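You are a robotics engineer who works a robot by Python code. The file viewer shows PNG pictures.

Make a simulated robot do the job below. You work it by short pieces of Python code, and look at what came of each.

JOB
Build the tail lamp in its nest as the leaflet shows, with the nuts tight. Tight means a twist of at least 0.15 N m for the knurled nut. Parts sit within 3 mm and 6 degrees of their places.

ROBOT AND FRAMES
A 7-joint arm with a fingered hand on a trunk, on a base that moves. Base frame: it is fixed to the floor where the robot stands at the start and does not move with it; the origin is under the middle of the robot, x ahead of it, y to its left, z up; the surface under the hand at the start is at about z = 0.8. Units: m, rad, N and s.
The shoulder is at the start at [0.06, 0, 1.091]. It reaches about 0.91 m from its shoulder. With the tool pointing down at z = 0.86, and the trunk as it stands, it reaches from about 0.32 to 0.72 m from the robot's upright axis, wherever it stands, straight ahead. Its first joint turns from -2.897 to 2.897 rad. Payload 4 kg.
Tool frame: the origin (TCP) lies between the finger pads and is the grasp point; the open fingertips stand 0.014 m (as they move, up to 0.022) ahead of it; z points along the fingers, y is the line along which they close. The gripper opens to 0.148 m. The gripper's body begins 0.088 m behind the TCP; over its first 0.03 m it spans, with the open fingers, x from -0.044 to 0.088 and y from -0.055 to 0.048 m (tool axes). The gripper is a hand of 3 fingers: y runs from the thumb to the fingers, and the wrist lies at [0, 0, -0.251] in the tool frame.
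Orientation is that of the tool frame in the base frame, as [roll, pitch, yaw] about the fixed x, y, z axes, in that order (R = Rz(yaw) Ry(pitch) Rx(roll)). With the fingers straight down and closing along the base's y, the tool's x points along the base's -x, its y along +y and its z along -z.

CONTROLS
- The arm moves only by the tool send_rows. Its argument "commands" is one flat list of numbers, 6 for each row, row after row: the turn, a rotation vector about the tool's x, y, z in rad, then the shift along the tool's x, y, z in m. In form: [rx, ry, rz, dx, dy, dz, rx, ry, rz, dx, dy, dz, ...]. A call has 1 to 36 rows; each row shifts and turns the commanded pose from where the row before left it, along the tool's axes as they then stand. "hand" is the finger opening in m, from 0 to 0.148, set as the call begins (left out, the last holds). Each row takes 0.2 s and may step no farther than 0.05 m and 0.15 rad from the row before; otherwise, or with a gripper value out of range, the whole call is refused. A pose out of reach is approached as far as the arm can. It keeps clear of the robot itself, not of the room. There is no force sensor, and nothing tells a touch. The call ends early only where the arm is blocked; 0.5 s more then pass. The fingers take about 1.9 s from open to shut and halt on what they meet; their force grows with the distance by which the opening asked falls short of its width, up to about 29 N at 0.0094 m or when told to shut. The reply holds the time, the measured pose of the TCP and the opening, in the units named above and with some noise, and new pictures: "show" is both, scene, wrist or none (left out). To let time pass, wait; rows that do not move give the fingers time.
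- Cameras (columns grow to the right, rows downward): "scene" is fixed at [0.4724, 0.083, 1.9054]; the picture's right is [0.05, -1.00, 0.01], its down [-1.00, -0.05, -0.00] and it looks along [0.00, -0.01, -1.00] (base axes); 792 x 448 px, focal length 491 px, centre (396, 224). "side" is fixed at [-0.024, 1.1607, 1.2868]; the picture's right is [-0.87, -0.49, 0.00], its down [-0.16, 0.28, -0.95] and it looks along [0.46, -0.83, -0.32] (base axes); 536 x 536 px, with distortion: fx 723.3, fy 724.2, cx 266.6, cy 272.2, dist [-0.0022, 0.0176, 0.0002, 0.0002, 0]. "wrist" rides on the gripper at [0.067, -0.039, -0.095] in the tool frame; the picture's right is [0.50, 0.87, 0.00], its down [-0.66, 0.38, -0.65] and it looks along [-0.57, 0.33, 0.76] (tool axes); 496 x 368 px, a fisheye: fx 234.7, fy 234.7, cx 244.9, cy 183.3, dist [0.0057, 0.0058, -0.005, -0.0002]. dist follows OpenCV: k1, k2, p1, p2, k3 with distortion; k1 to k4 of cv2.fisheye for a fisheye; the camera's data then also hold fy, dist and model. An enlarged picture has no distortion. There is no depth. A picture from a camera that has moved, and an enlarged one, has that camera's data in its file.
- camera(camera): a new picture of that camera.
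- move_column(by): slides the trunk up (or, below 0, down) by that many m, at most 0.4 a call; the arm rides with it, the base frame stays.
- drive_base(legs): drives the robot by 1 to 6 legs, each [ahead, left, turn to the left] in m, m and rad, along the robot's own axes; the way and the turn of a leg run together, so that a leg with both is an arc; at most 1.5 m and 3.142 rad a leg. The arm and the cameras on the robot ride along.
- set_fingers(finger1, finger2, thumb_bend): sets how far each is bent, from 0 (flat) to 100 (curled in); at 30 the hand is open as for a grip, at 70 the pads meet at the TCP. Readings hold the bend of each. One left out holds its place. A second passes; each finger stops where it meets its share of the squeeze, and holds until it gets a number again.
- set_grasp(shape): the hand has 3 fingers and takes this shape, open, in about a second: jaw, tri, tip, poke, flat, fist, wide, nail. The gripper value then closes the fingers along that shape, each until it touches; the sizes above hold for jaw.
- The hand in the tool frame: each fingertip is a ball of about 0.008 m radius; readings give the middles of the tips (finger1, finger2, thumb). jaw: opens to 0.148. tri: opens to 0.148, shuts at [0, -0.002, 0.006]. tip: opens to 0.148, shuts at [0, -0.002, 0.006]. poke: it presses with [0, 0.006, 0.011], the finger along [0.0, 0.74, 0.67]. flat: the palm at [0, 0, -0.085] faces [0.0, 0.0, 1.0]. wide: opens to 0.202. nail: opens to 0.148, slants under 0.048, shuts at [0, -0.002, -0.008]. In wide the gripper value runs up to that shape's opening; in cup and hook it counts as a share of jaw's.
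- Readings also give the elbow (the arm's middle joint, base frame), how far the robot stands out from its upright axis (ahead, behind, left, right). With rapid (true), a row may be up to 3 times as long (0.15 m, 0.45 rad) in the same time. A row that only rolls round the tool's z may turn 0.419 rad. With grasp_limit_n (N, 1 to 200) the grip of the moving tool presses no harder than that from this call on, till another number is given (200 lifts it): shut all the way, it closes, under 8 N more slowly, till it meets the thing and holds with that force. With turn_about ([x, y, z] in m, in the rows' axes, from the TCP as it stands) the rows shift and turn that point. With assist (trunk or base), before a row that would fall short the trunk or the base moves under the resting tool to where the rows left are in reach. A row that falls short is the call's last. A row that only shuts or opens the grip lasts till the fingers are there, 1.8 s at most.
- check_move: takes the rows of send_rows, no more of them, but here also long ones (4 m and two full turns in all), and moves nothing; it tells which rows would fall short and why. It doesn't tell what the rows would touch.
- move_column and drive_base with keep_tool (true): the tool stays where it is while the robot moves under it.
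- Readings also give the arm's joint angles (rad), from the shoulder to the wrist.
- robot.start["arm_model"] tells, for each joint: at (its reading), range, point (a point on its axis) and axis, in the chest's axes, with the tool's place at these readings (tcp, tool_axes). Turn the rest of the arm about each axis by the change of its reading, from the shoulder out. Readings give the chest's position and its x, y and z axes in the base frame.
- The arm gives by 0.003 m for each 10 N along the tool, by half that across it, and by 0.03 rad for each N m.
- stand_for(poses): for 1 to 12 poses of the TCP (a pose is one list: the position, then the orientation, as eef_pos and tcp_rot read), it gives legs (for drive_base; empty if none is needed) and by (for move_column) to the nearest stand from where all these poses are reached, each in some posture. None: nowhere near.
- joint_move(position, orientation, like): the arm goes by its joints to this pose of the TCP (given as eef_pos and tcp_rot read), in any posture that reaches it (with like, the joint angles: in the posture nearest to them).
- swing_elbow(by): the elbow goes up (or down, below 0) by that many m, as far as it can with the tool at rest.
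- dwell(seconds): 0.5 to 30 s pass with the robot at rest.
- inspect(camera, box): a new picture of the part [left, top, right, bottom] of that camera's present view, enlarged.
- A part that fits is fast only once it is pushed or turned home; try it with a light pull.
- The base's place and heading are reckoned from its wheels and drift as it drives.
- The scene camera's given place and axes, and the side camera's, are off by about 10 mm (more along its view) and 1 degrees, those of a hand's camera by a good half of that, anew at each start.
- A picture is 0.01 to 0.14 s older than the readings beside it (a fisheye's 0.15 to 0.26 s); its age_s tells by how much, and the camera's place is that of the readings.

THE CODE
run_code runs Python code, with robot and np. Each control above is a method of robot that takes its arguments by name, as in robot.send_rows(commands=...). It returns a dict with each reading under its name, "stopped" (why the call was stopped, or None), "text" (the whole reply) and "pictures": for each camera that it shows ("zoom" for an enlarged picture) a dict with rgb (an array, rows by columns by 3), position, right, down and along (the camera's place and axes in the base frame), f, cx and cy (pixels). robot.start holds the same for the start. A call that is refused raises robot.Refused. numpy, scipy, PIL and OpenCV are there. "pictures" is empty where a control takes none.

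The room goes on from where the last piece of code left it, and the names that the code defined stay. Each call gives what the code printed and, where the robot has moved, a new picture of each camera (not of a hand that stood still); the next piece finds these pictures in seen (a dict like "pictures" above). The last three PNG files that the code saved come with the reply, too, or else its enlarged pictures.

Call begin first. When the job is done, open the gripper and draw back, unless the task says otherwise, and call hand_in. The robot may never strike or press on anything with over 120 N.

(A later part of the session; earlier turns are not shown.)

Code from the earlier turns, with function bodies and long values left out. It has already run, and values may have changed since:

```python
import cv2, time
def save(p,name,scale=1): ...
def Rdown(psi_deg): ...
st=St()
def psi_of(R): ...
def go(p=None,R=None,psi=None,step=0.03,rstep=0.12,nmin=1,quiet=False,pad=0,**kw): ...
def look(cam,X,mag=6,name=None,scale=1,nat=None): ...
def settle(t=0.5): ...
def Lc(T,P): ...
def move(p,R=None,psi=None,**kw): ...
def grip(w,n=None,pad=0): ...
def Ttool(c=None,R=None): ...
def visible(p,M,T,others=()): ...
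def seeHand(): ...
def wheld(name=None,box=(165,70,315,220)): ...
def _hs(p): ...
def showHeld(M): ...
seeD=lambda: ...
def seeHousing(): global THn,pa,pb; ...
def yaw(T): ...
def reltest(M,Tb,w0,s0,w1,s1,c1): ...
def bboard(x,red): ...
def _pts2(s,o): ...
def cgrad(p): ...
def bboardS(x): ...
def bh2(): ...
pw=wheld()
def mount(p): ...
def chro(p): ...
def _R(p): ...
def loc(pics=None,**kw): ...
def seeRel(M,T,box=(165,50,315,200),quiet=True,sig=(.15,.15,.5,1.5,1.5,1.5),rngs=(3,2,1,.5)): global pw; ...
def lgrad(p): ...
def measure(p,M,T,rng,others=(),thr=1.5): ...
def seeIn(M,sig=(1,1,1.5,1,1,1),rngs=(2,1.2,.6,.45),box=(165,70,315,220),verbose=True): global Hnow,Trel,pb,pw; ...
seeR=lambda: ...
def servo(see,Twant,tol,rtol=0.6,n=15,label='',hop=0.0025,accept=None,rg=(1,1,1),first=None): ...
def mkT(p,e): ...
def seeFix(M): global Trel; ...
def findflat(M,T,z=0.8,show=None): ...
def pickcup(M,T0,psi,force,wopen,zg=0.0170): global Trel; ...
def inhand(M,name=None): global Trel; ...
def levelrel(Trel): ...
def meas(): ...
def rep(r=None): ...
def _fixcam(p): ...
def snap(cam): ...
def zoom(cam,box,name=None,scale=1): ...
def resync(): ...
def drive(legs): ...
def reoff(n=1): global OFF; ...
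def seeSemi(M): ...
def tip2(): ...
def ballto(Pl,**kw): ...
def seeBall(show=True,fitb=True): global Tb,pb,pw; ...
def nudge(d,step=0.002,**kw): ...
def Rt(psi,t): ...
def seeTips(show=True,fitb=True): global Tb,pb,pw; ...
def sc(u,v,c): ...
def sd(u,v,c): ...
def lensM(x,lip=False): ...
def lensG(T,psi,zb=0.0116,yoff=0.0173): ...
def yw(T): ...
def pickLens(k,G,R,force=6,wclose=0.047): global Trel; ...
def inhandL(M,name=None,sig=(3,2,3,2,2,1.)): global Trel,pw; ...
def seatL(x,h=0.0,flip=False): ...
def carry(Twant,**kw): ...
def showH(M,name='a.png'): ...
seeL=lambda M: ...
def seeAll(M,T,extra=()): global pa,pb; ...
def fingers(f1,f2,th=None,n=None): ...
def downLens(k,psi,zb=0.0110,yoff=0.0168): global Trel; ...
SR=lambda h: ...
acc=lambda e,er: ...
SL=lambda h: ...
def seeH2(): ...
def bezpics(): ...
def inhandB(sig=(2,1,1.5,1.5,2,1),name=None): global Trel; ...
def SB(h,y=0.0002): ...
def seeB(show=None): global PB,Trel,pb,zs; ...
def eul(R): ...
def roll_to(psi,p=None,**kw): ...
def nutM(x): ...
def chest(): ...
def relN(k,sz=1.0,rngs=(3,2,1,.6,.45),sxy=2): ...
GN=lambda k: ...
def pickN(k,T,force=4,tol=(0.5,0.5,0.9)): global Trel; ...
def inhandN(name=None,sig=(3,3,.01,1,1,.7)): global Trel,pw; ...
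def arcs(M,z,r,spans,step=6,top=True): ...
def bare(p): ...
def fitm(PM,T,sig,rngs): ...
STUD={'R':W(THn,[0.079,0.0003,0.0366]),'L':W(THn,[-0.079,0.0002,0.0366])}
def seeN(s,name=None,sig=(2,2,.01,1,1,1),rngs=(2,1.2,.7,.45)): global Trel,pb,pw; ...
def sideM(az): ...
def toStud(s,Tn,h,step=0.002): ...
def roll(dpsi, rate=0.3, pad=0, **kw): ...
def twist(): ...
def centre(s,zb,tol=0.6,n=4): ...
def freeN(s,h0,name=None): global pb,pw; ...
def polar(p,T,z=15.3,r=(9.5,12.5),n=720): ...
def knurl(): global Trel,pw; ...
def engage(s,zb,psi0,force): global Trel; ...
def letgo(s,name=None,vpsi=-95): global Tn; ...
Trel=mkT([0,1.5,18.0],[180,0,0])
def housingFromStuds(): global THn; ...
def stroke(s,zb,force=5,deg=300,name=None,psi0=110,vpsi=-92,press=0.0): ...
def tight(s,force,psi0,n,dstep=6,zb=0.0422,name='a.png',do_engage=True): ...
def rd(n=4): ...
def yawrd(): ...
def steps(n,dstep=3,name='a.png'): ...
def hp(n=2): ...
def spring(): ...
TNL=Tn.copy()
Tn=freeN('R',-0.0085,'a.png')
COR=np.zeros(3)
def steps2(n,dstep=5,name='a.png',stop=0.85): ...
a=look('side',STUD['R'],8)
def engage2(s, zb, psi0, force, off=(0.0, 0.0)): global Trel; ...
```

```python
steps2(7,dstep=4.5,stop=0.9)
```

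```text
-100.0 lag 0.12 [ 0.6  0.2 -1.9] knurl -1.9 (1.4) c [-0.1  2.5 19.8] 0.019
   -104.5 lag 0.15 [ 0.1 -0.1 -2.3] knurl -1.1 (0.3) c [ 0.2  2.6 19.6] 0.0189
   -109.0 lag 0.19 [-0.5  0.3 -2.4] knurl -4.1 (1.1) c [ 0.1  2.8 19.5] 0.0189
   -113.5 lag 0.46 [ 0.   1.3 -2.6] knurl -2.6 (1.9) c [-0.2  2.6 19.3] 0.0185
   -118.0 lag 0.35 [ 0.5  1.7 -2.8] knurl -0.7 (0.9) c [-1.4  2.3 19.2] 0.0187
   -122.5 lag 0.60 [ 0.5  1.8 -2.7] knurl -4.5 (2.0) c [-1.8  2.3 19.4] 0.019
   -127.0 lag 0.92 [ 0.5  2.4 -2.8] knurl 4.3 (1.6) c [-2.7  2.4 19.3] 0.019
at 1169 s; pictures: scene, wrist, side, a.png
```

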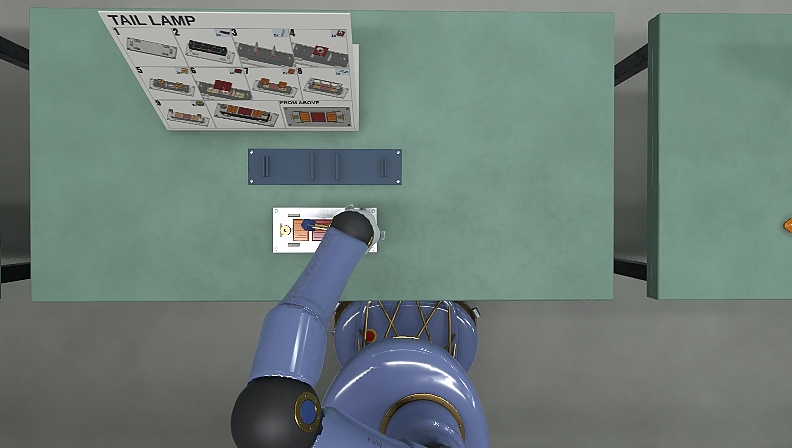

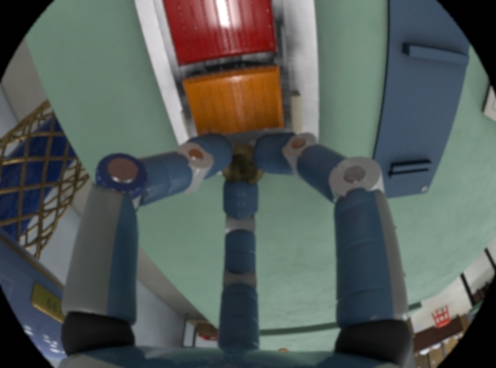

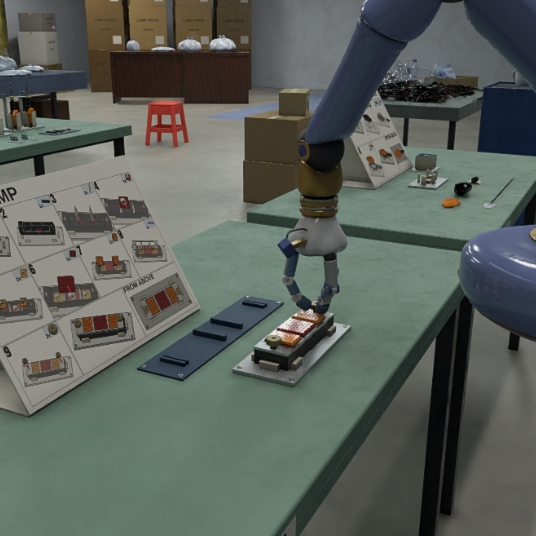

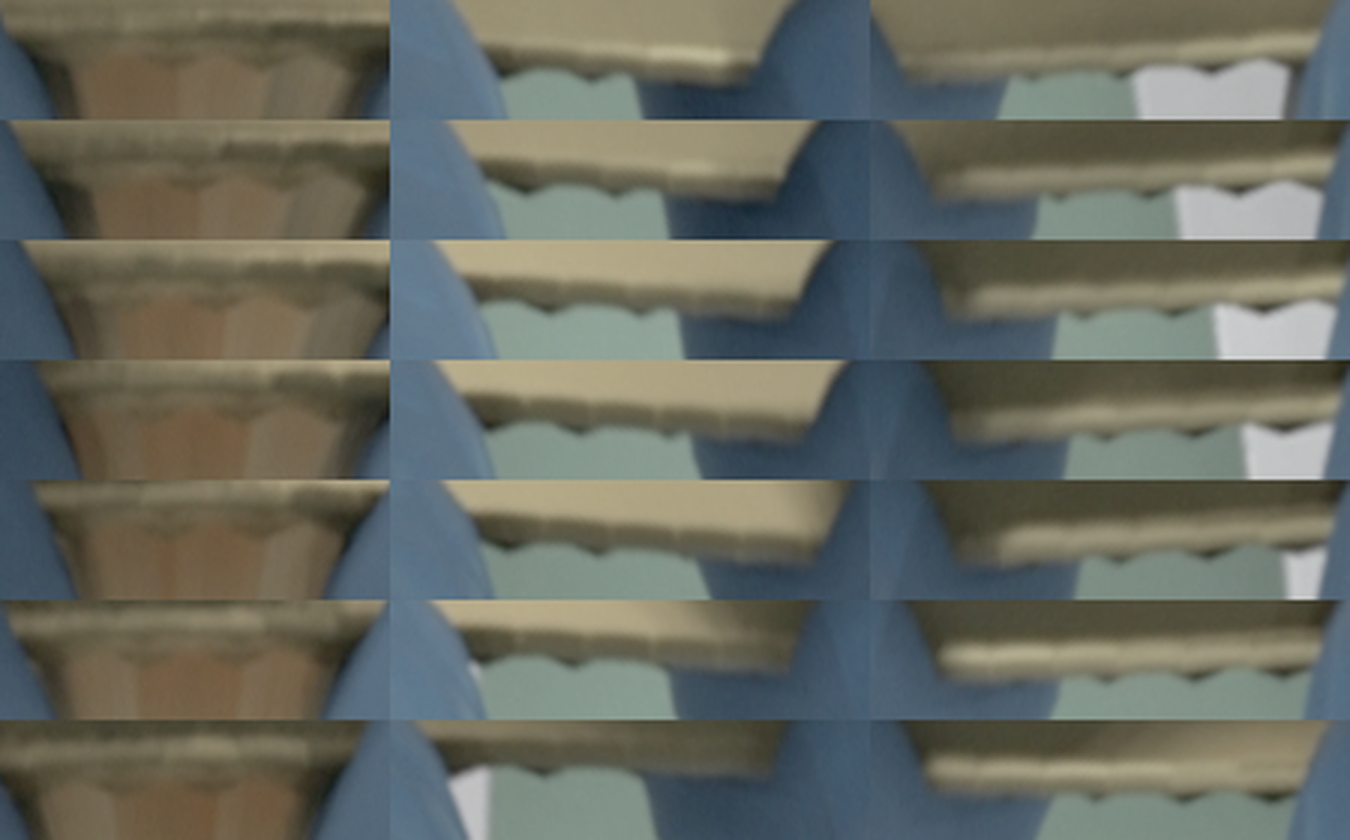

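```python
a=look('side',STUD['R'],8); save(a['rgb'],'s1.png',2)
b=zoom('wrist',(183,98,306,221)); save(b['rgb'],'s2.png',2)
SP=spring()
```

```text
[447.97 143.14 853.02] psi -126.076 tilt [-0.295 -0.058]
    [447.98 143.16 853.03] psi -126.077 tilt [-0.298 -0.061]
grip t 1170.4 w 0.0298 [63.0, 62.0, 62.0] [[18.5, 10.5, 5.6], [-20.6, 10.9, 6.8], [0.9, -19.7, 4.9]]
    [447.59 141.32 854.16] psi -126.710 tilt [-0.308 -0.082]
    [447.57 141.3  854.14] psi -126.710 tilt [-0.298 -0.077]
spring-back 0.633 deg -> 0.368 N m
at 1171 s; pictures: scene, wrist, side, s1.png, s2.png
```

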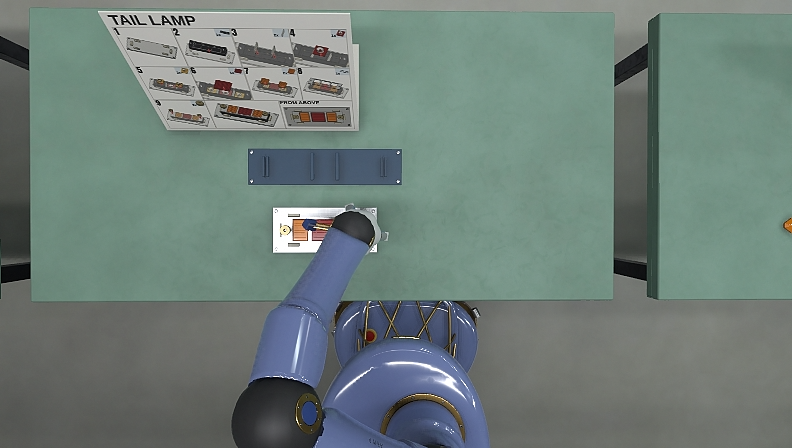

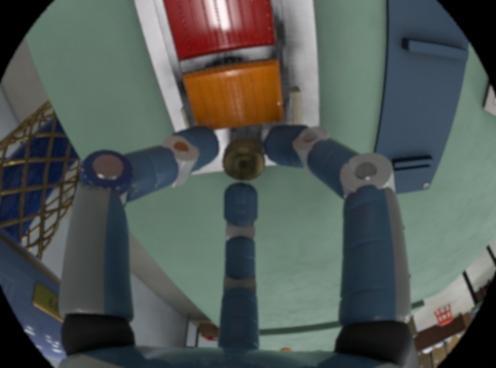

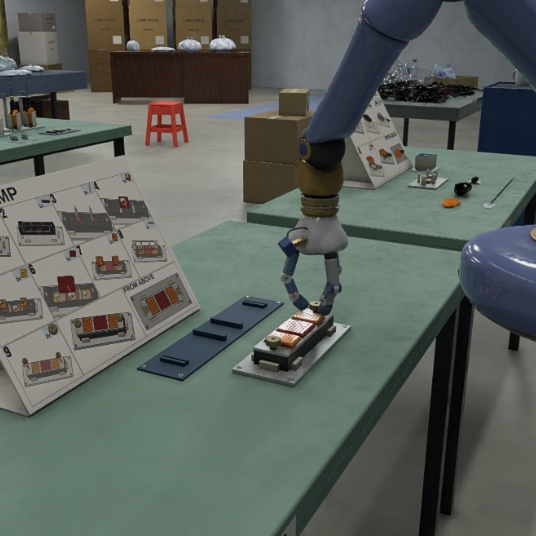

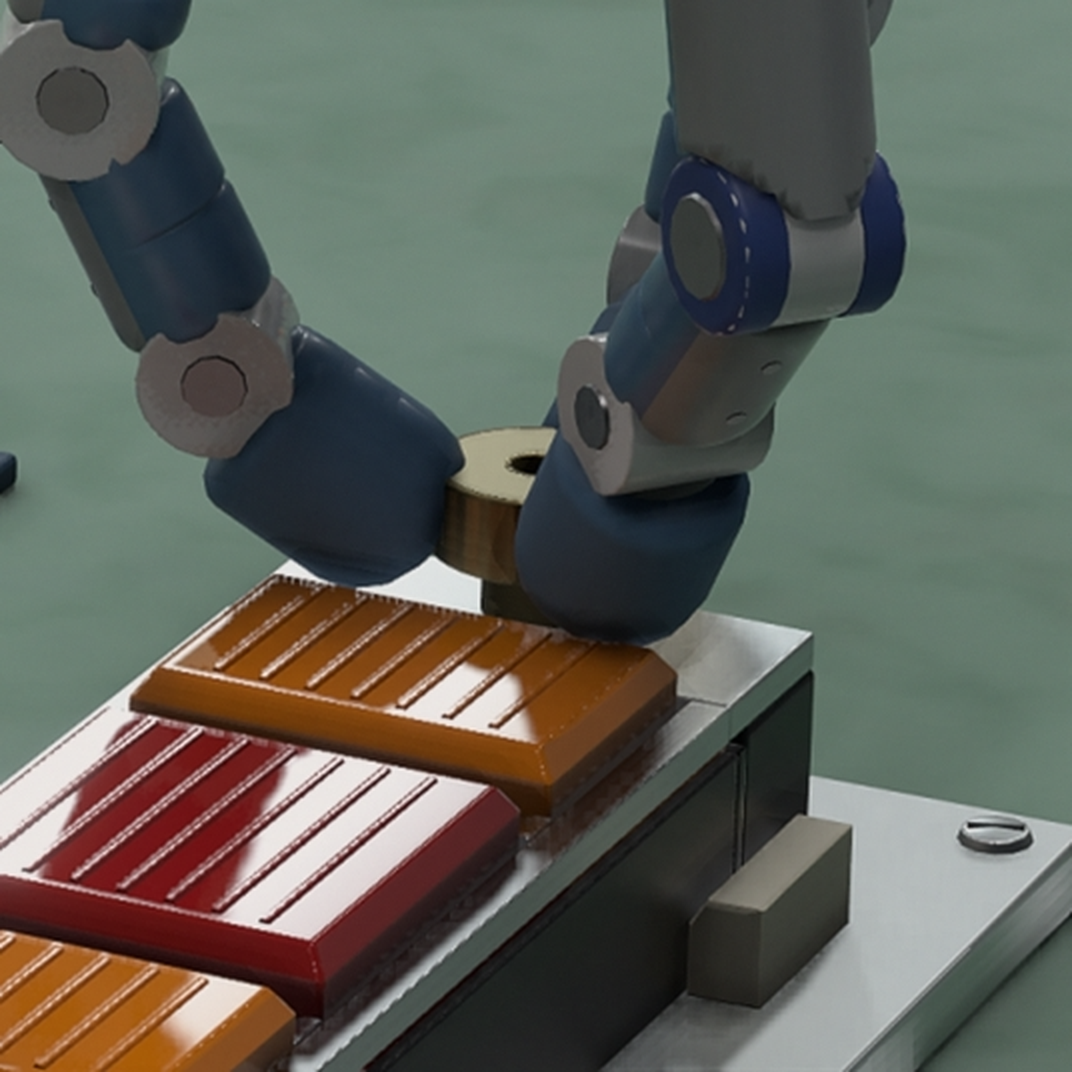

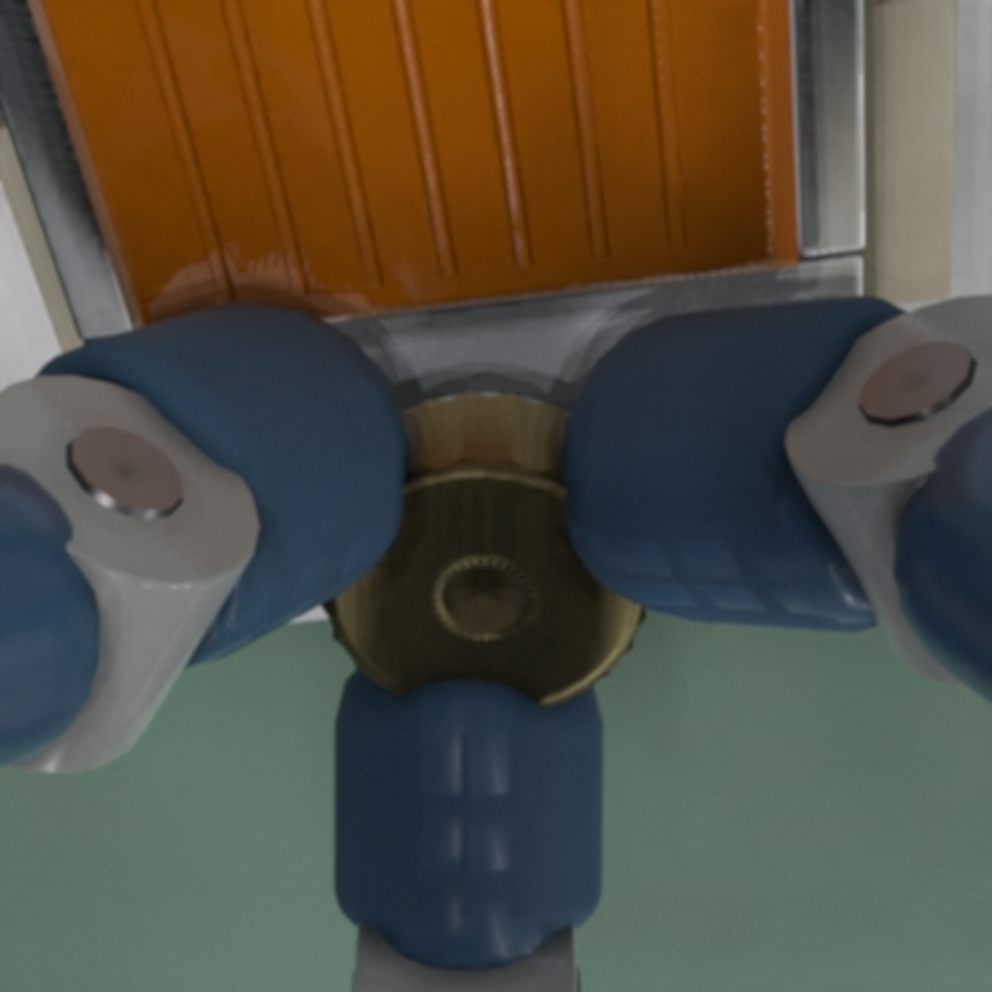

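```python
letgo('R','b.png',vpsi=-95)
engage2('R',0.0428,-101,29,off=(0.9,-0.2))
steps2(5,dstep=4,stop=0.85)
b=zoom('wrist',(183,98,306,221)); a=look('side',STUD['R'],8); save(np.hstack([cv2.resize(a['rgb'],(800,800)),cv2.resize(b['rgb'],(800,800))]),'s1.png')
```

```text
grip t 1172.0 w 0.0333 [61.0, 61.0, 61.0] [[20.1, 12.5, 6.6], [-21.1, 12.5, 5.7], [0.3, -22.8, 4.4]]
free nut - stud [-0.07  0.08 -8.31] tilt [-0.1  0.3]
world knurl phase 0.6 (4.2)
 0 e mm [-0.91 -0.45  0.96] deg [ 0.05  0.08 -0.21] 
 1 e mm [-0.04 -0.6   0.51] deg [ 0.09  0.04 -0.25] 
 2 e mm [0.4  0.3  0.55] deg [ 0.13  0.   -0.26] OK
before [ 0.5 -0.4 20. ]
grip t 1181.1 w 0.0162 [66.0, 66.0, 66.0] [[15.1, 7.5, 4.7], [-12.7, 7.9, 5.0], [-0.4, -15.2, 6.1]]
twist -0.3 r 15.5 c [0.2 0.3 5.6] knurl -4.9 (2.2) c [ 0.7  0.7 19.9]
   -101.0 lag 0.29 [ 0.5  0.2 -2.3] knurl -5.4 (2.3) c [ 0.8  0.7 19.8] 0.0162
   -105.0 lag -0.10 [ 0.4 -0.3 -2.4] knurl 1.3 (3.6) c [ 1.1  0.6 19.8] 0.0163
   -109.0 lag 0.19 [-0.2 -0.2 -1.3] knurl 5.9 (2.1) c [ 1.4  1.1 19.9] 0.0163
   -113.0 lag 0.23 [-0.4 -0.2 -1.4] knurl -4.7 (1.6) c [ 1.5  1.1 20. ] 0.0164
   -117.0 lag 0.54 [-0.3 -0.1 -2.1] knurl -0.2 (1.1) c [ 1.6  1.1 20.1] 0.0163
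   -121.0 lag 0.58 [-0.3  0.2 -1.7] knurl -1.2 (1.7) c [ 1.6  1.4 20.2] 0.0164
at 1188 s; pictures: scene, wrist, side, b.png, a.png, s1.png
```

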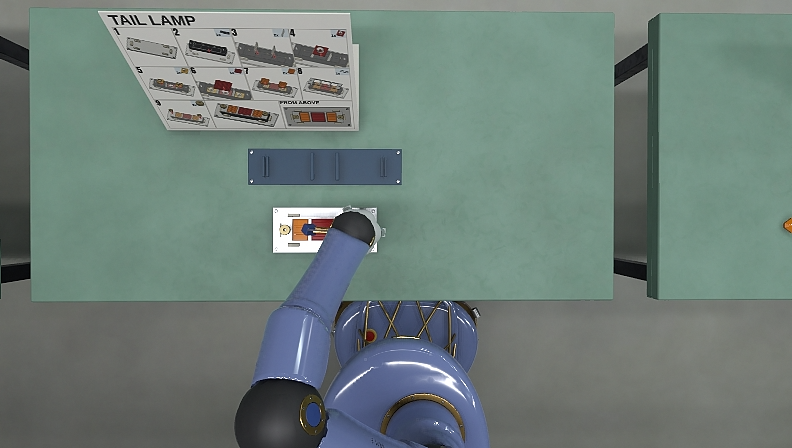

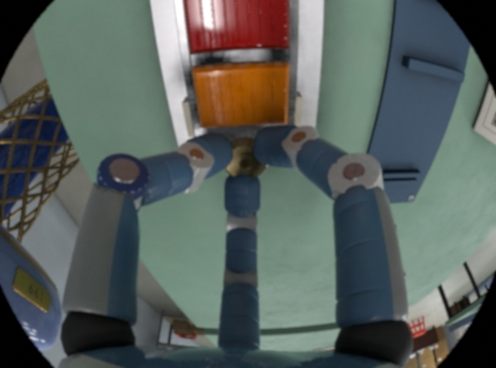

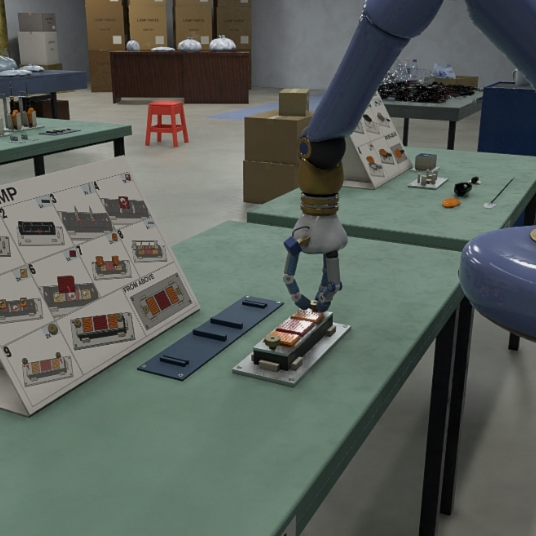

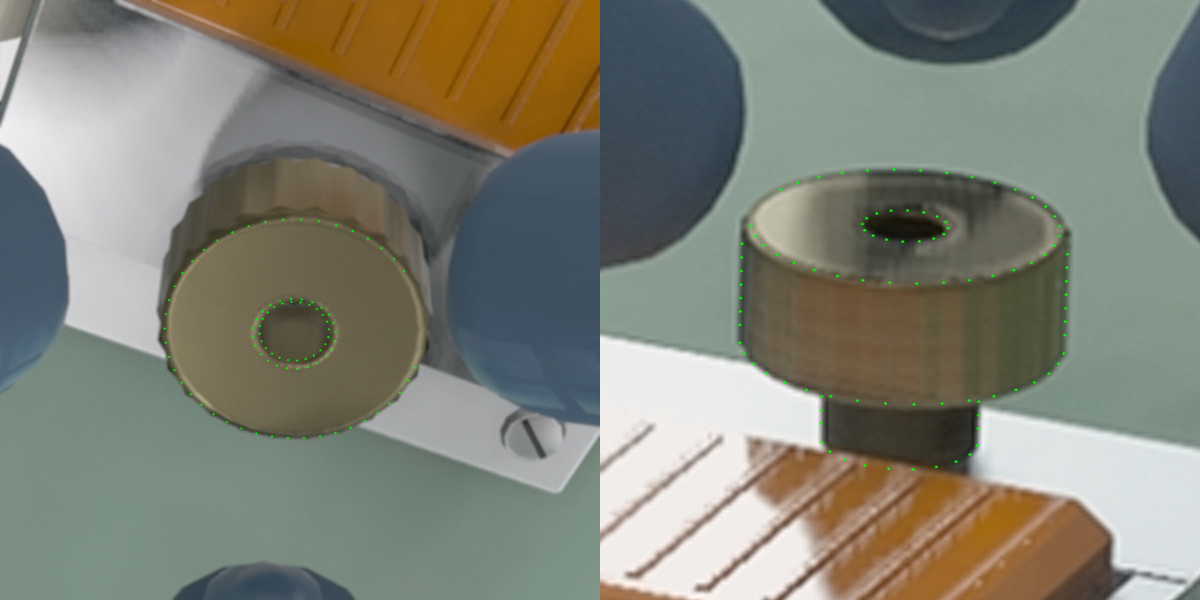

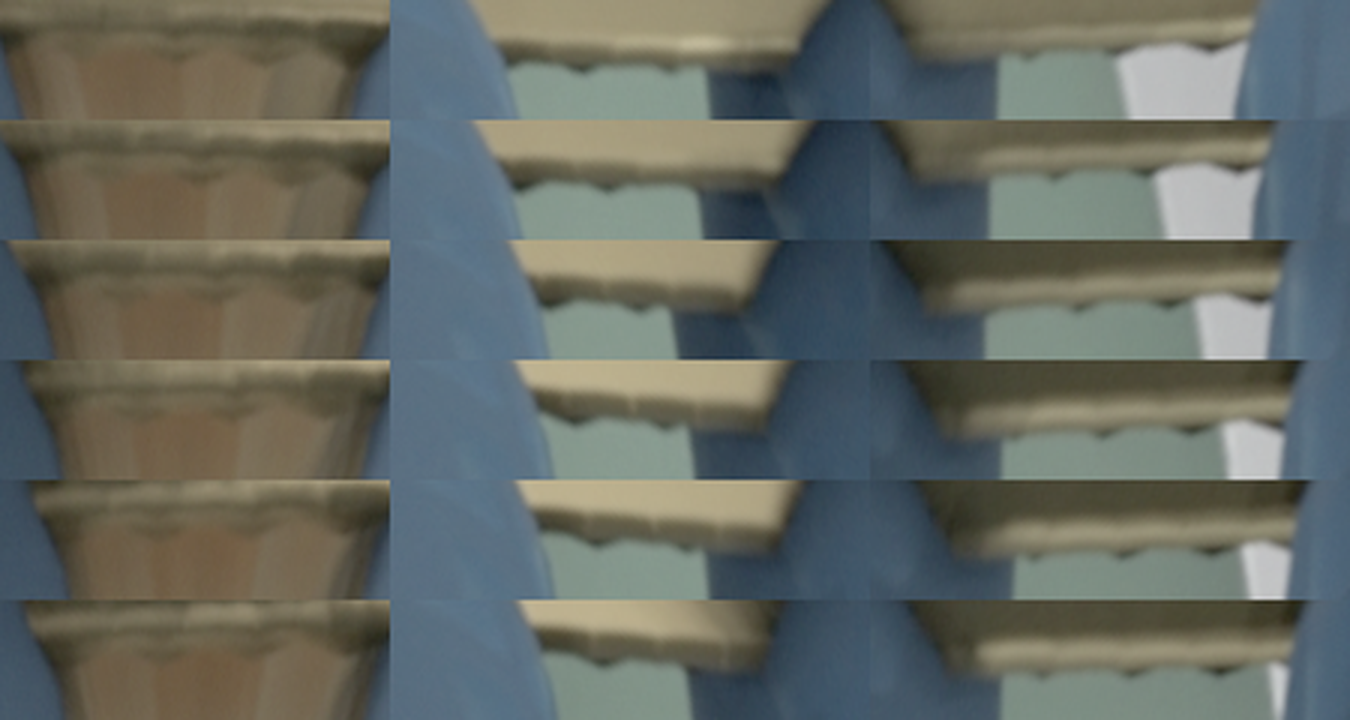

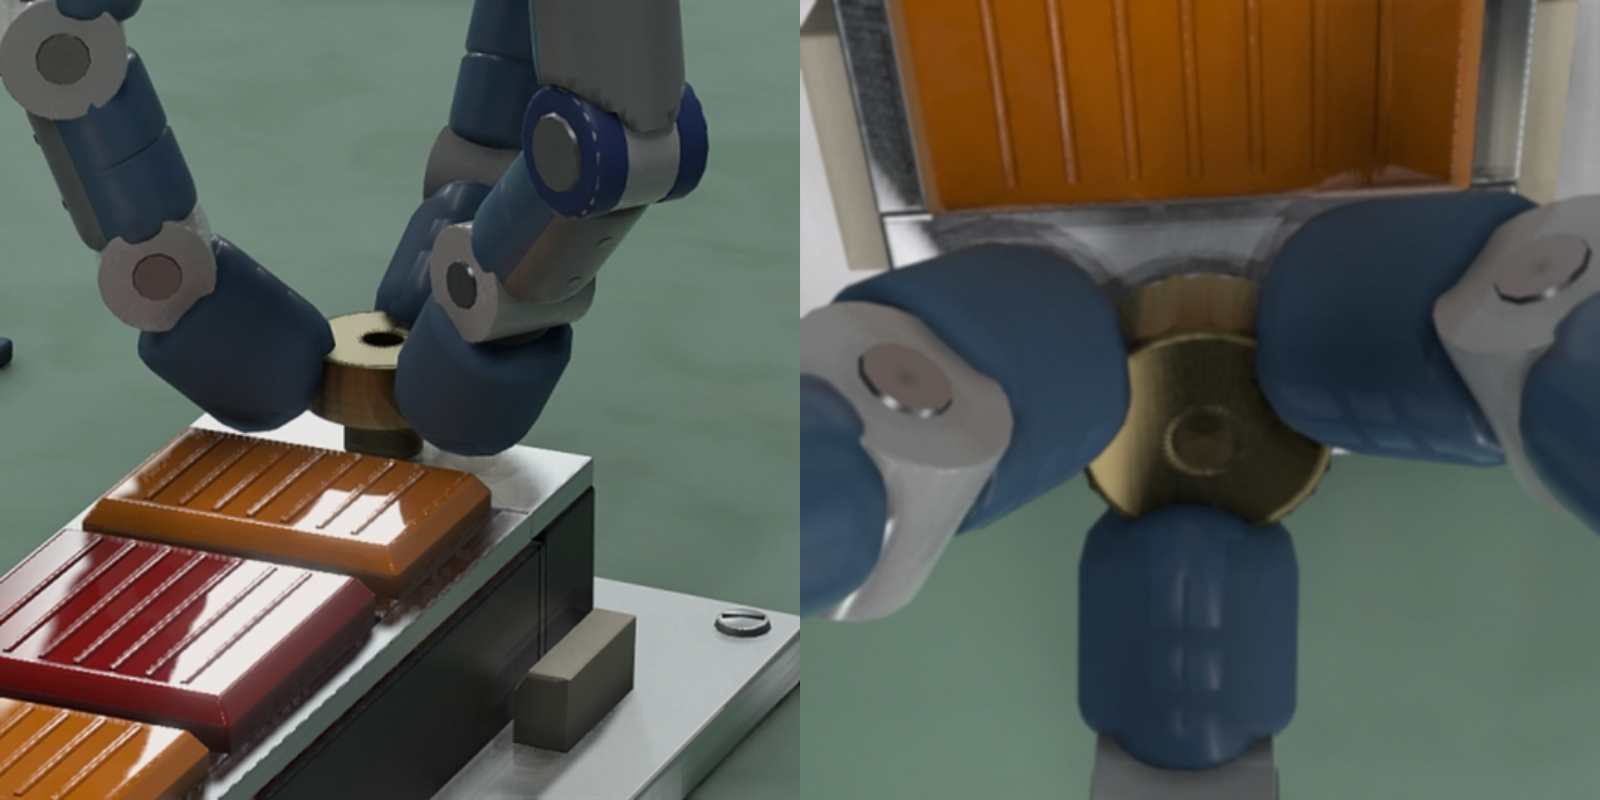

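```python
steps2(2,dstep=4,stop=0.85)
b=zoom('wrist',(183,98,306,221)); a=look('side',STUD['R'],8); save(np.hstack([cv2.resize(a['rgb'],(800,800)),cv2.resize(b['rgb'],(800,800))]),'s1.png')
```

```text
-121.0 lag 0.58 [-0.3  0.2 -1.7] knurl -1.7 (1.6) c [ 1.6  1.5 20.3] 0.0164
   -125.0 lag 0.66 [-0.7  0.6 -1.8] knurl -4.8 (1.5) c [ 1.3  1.6 20.4] 0.0163
   -129.0 lag 0.82 [ 0.   0.7 -2.3] knurl -3.3 (2.0) c [ 1.   2.  20.3] 0.0167
at 1191 s; pictures: scene, wrist, side, a.png, s1.png
```

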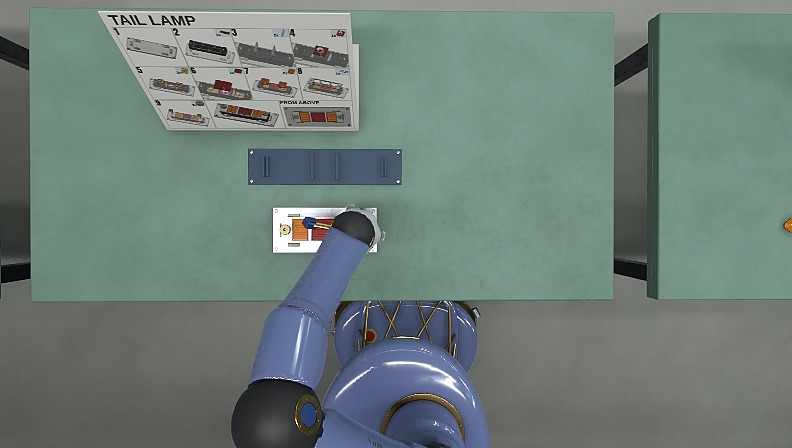

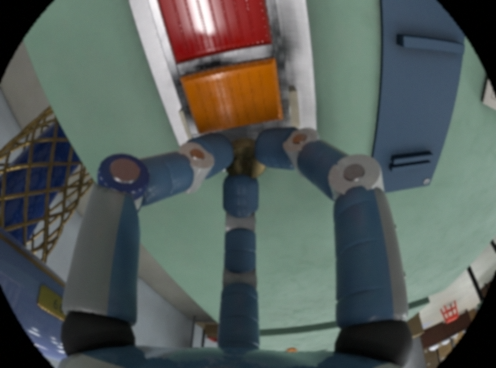

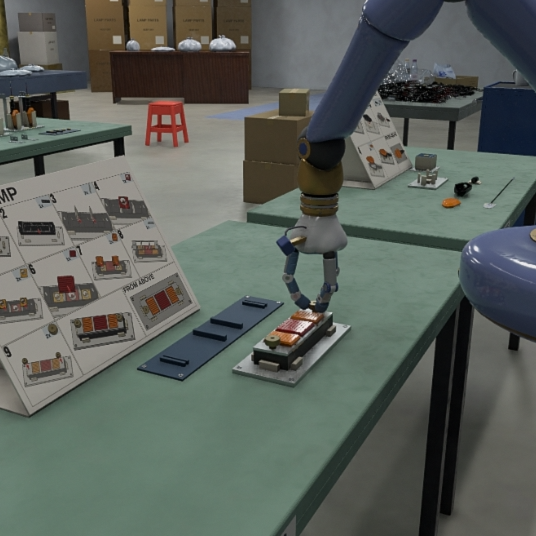

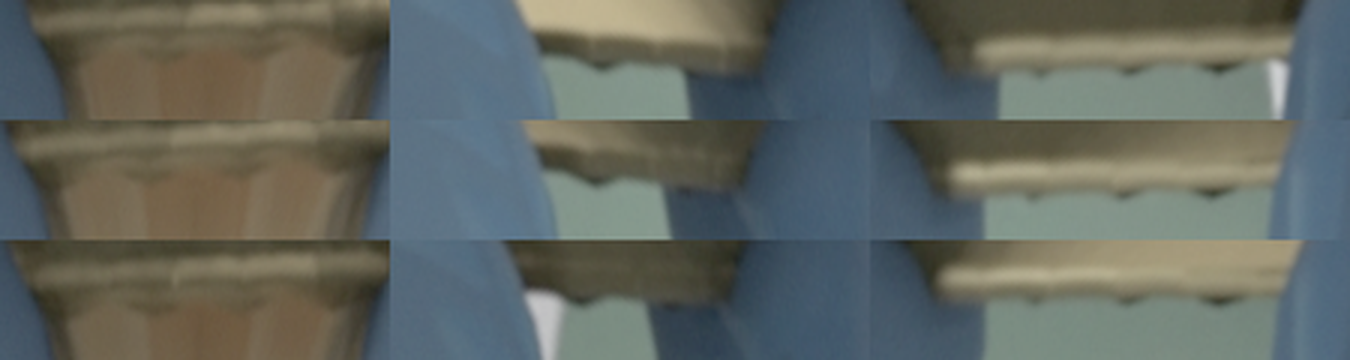

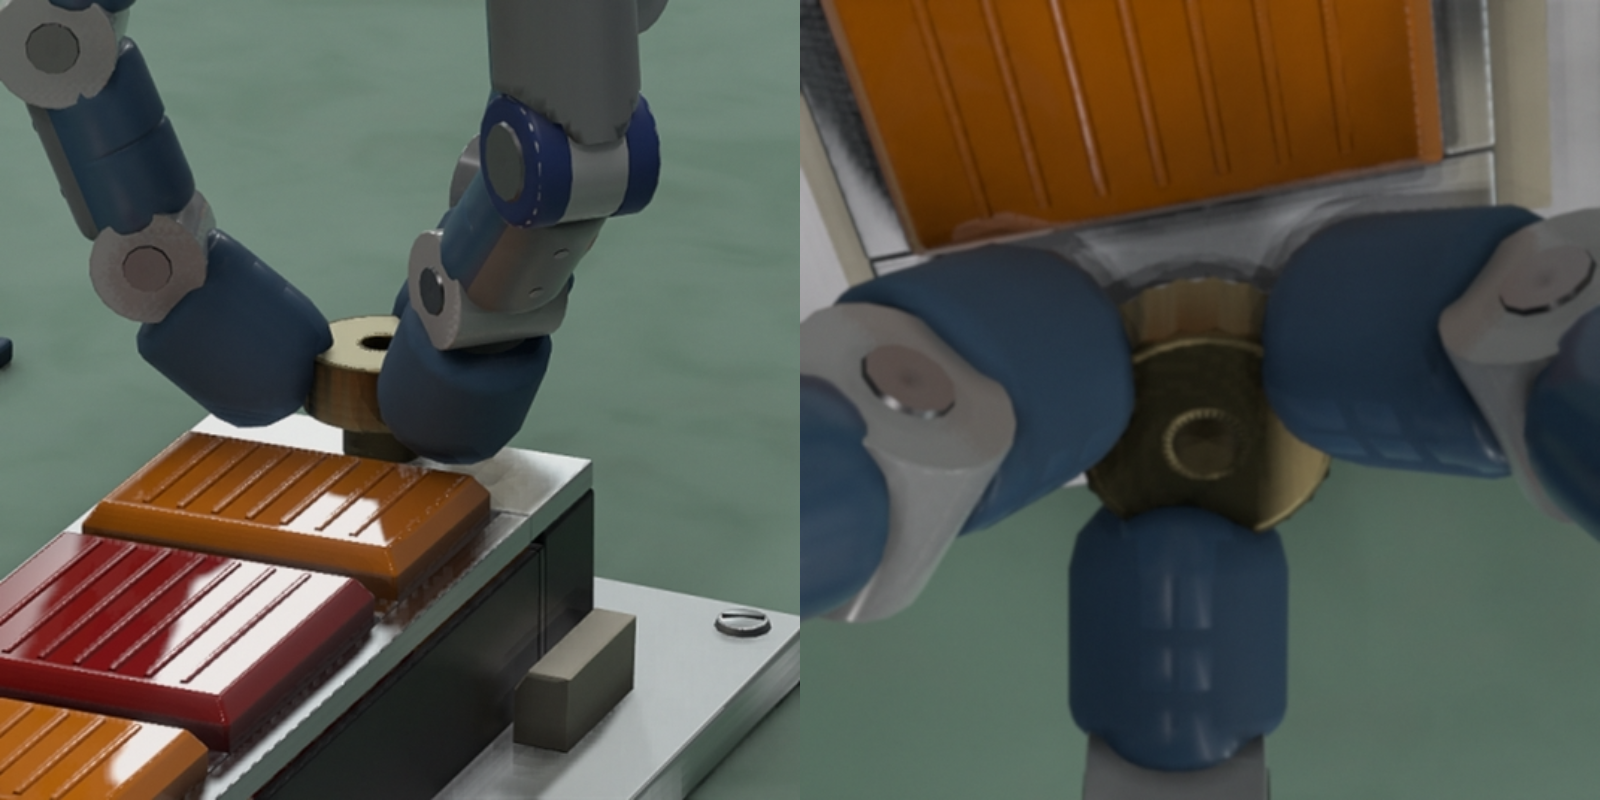

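```python
SP=spring()
letgo('R',None,vpsi=-95); TNR=Tn.copy()
go(st.p+[0,0,0.025],step=0.008,quiet=True)
move([STUD['L'][0],STUD['L'][1],st.p[2]],psi=-92,step=0.02,pad=2,quiet=True); st.psi=-92.
move([STUD['L'][0],STUD['L'][1],0.808+0.0415+0.006+0.016],psi=-92,step=0.008,pad=2,quiet=True); settle()
Tn=TNL.copy(); Tn=freeN('L',-0.0086,'a.png'); COR=np.zeros(3)
```

```text
[449.05 141.95 855.78] psi -128.175 tilt [-0.096  0.15 ]
    [449.05 141.94 855.77] psi -128.173 tilt [-0.097  0.152]
grip t 1192.3 w 0.0296 [62.0, 62.0, 62.0] [[19.5, 11.6, 5.8], [-20.6, 11.9, 5.4], [-0.4, -23.3, 5.6]]
    [450.11 142.01 856.28] psi -128.899 tilt [-0.126  0.169]
    [450.13 142.03 856.31] psi -128.906 tilt [-0.138  0.166]
spring-back 0.728 deg -> 0.424 N m
grip t 1193.5 w 0.0328 [61.0, 61.0, 61.0] [[20.5, 11.6, 7.0], [-21.8, 12.2, 6.1], [0.8, -25.1, 5.6]]
free nut - stud [ 1.22 -0.4  -8.52] tilt [0.  0.3]
world knurl phase 3.6 (4.8)
free nut - stud [-0.21  0.77 -8.69] tilt [-0.1  0.4]
at 1201 s; pictures: scene, wrist, side, a.png
```

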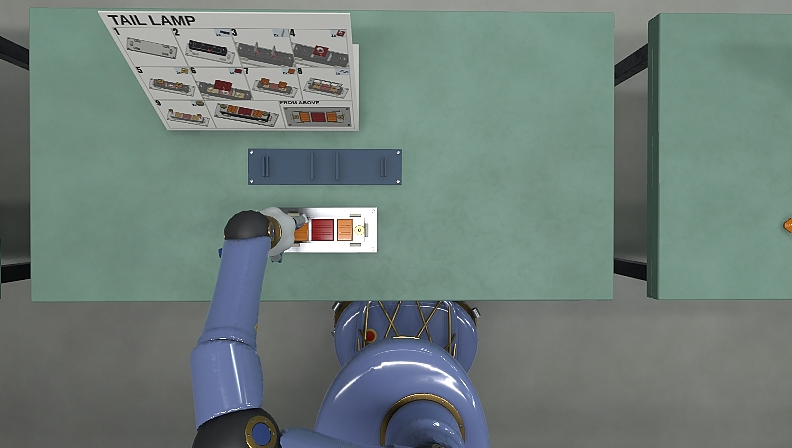

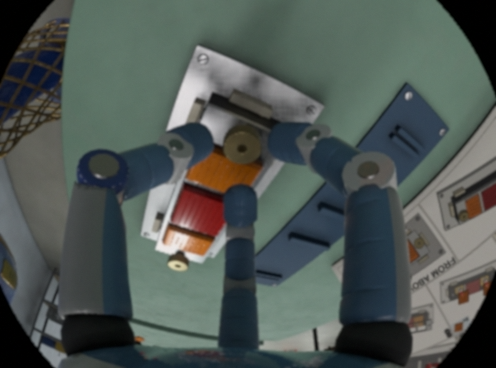

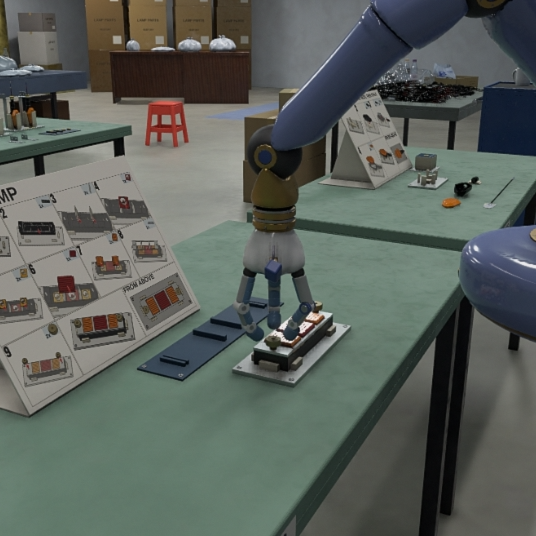

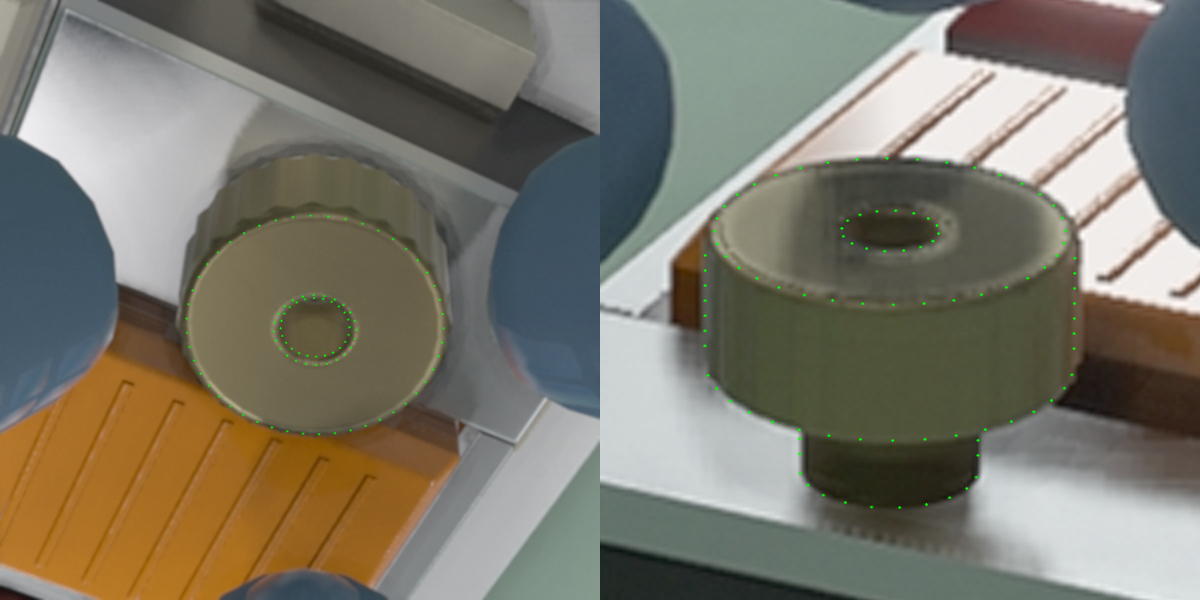

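```python
engage2('L',0.0428,-40,29,off=(0.9,-0.2))
steps2(7,dstep=4,stop=0.72)
b=zoom('wrist',(183,98,306,221)); a=look('side',STUD['L'],8); save(np.hstack([cv2.resize(a['rgb'],(800,800)),cv2.resize(b['rgb'],(800,800))]),'s1.png')
```

```text
0 e mm [-0.15  0.16  0.6 ] deg [ 0.3  -0.   -0.01] OK
before [ 1.  -0.3 20.3]
grip t 1205.5 w 0.0153 [65.0, 67.0, 65.0] [[14.0, 8.0, 6.2], [-12.6, 7.1, 6.4], [1.0, -16.9, 5.9]]
twist 0.1 r 15.5 c [ 0.5 -0.3  6. ] knurl -5.8 (6.3) c [ 0.4 -0.1 20.3]
   -40.0 lag -0.01 [ 0.1  0.2 -0.9] knurl -5.8 (5.9) c [ 0.3 -0.2 20.4] 0.0154
   -44.0 lag 0.30 [ 0.2  0.4 -0.8] knurl -2.0 (6.3) c [ 0.2 -0.6 20.5] 0.0154
   -48.0 lag -0.03 [ 0.3  0.4 -1.2] knurl 3.0 (3.5) c [ 0.5 -1.1 20.5] 0.0155
   -52.0 lag 0.07 [-0.   0.4 -0.8] knurl 4.3 (2.2) c [ 0.7 -1.2 20.4] 0.016
   -56.0 lag 0.16 [ 0.2  0.  -0.9] knurl 6.5 (2.3) c [ 1.  -1.2 20.4] 0.0162
   -60.0 lag 0.53 [ 0.4 -0.  -1.1] knurl 7.2 (1.2) c [ 0.9 -1.4 20.3] 0.0162
   -64.0 lag 0.49 [ 0.3  0.  -1. ] knurl 6.6 (0.7) c [ 0.8 -1.5 20.1] 0.0159
   -68.0 lag 0.51 [ 0.2  0.2 -0.6] knurl 5.9 (1.8) c [ 0.7 -1.9 19.9] 0.0161
at 1216 s; pictures: scene, wrist, side, a.png, s1.png
```

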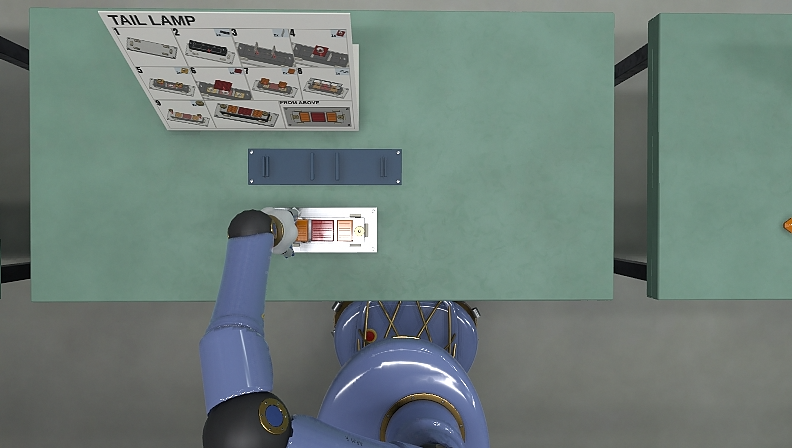

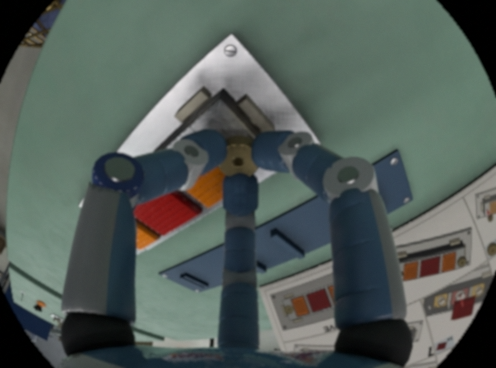

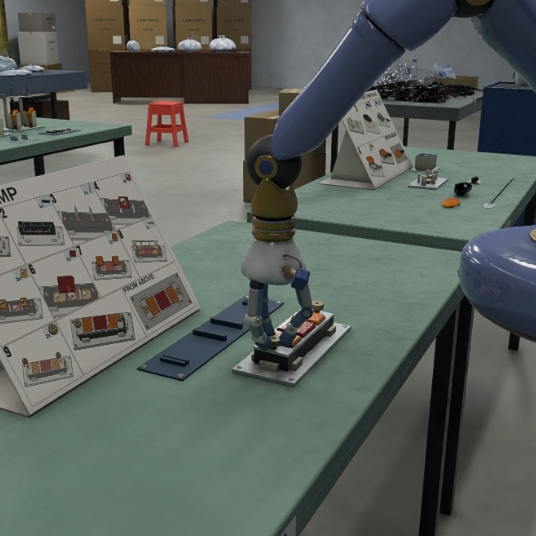

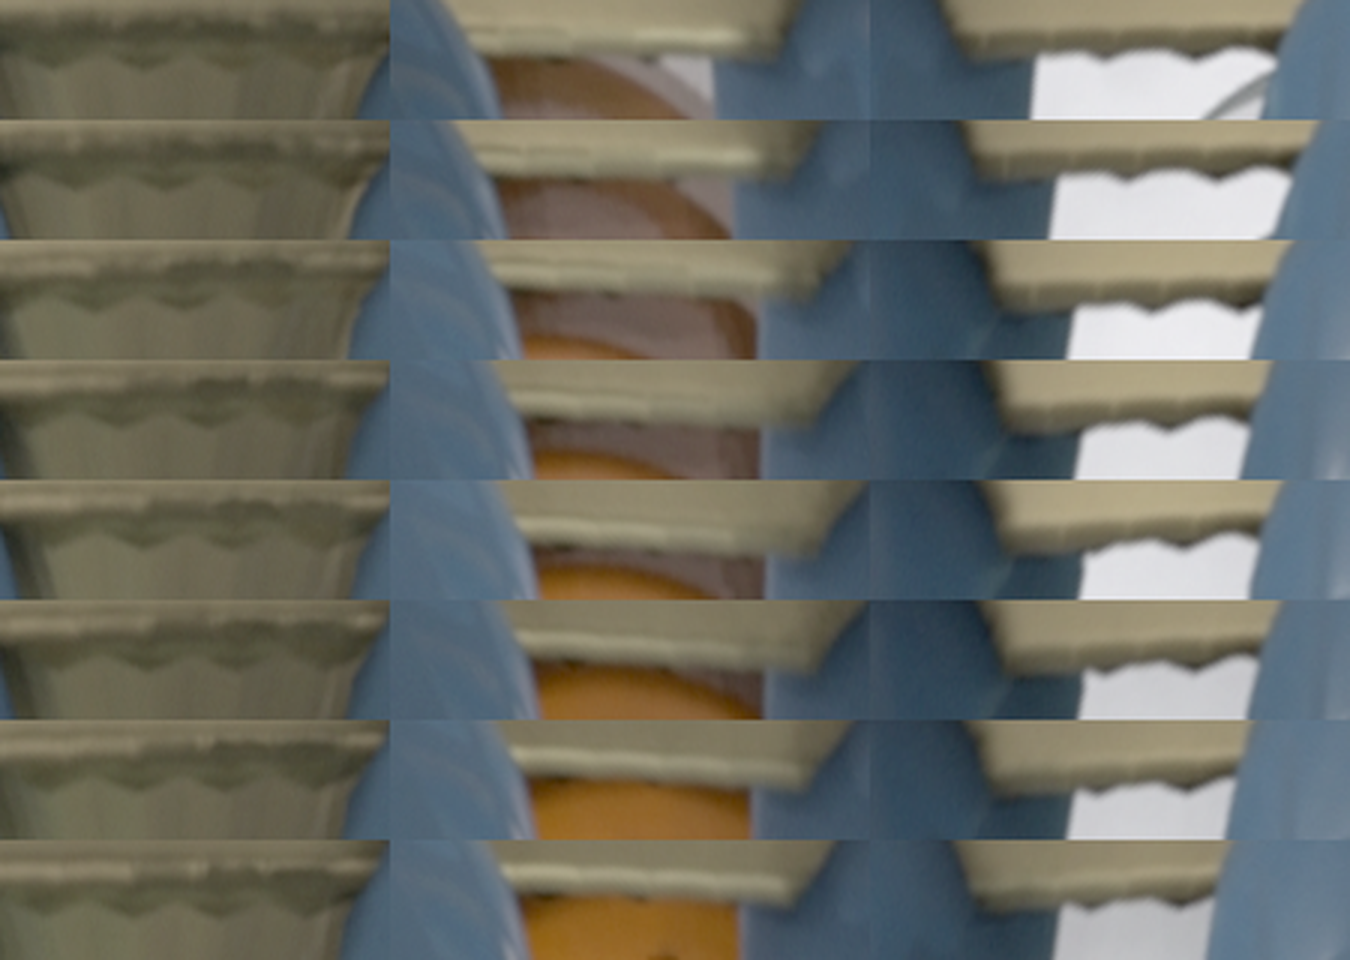

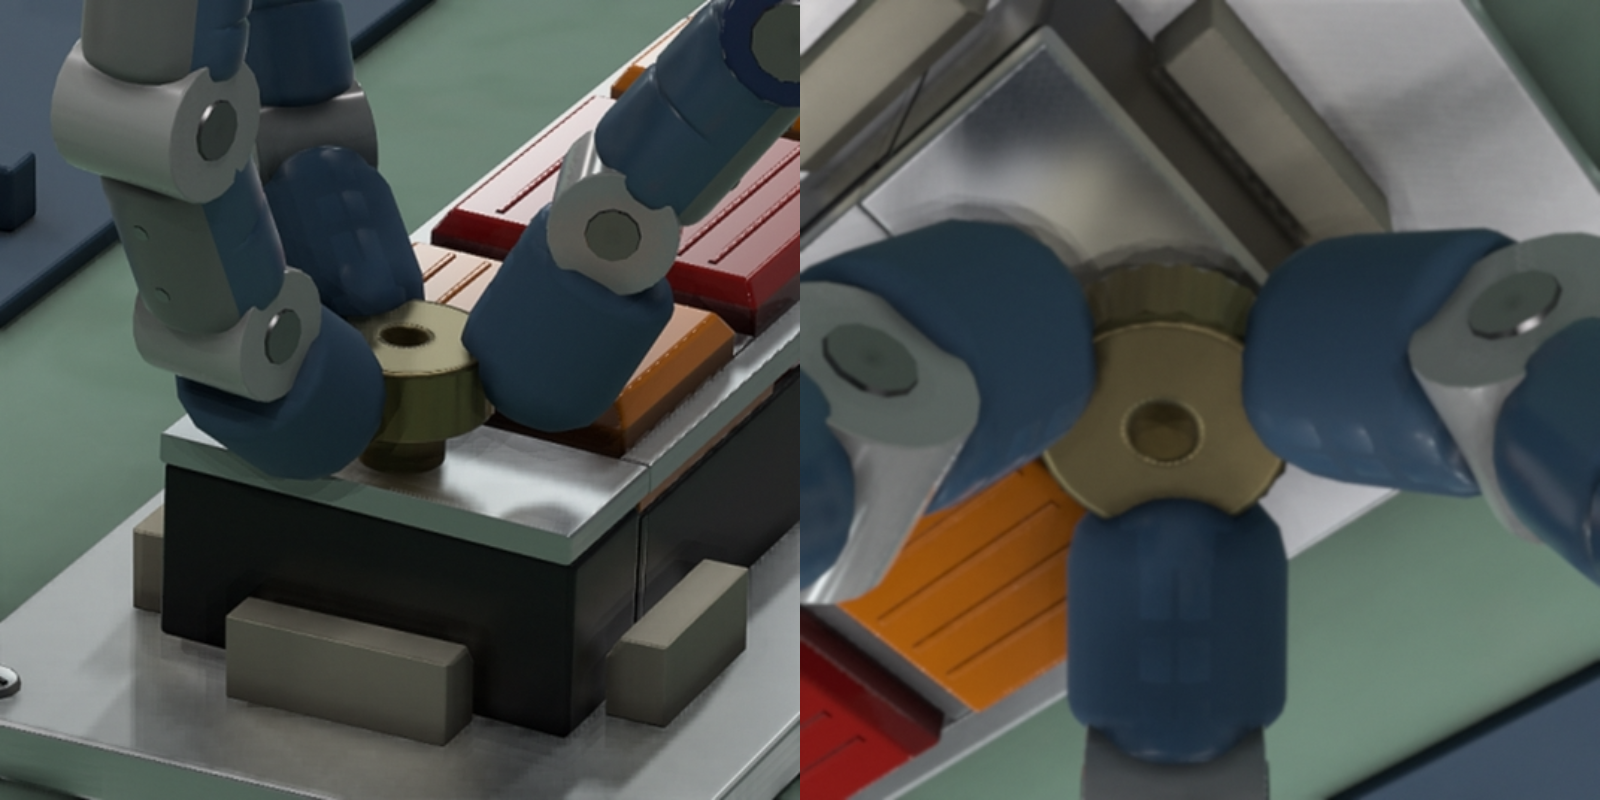

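```python
SP=spring()
letgo('L','a.png',vpsi=-92)
a=look('side',np.array([0.4459,0.2207,0.83]),4); save(a['rgb'],'s1.png',2)
```

```text
[443.63 299.76 856.48] psi -67.490 tilt [-0.164  0.227]
    [443.63 299.76 856.48] psi -67.490 tilt [-0.164  0.226]
grip t 1216.8 w 0.0323 [62.0, 62.0, 61.0] [[20.4, 12.1, 6.3], [-20.9, 11.3, 6.2], [0.1, -23.0, 5.6]]
    [443.42 300.05 856.39] psi -67.824 tilt [-0.055  0.221]
    [443.42 300.05 856.39] psi -67.825 tilt [-0.057  0.221]
spring-back 0.334 deg -> 0.194 N m
grip t 1217.7 w 0.0338 [62.0, 61.0, 61.0] [[21.2, 11.3, 6.5], [-20.9, 11.9, 6.3], [0.4, -24.2, 5.3]]
free nut - stud [-0.76  0.03 -8.72] tilt [-0.1  0.3]
world knurl phase -0.0 (0.3)
at 1220 s; pictures: scene, wrist, side, a.png, s1.png
```

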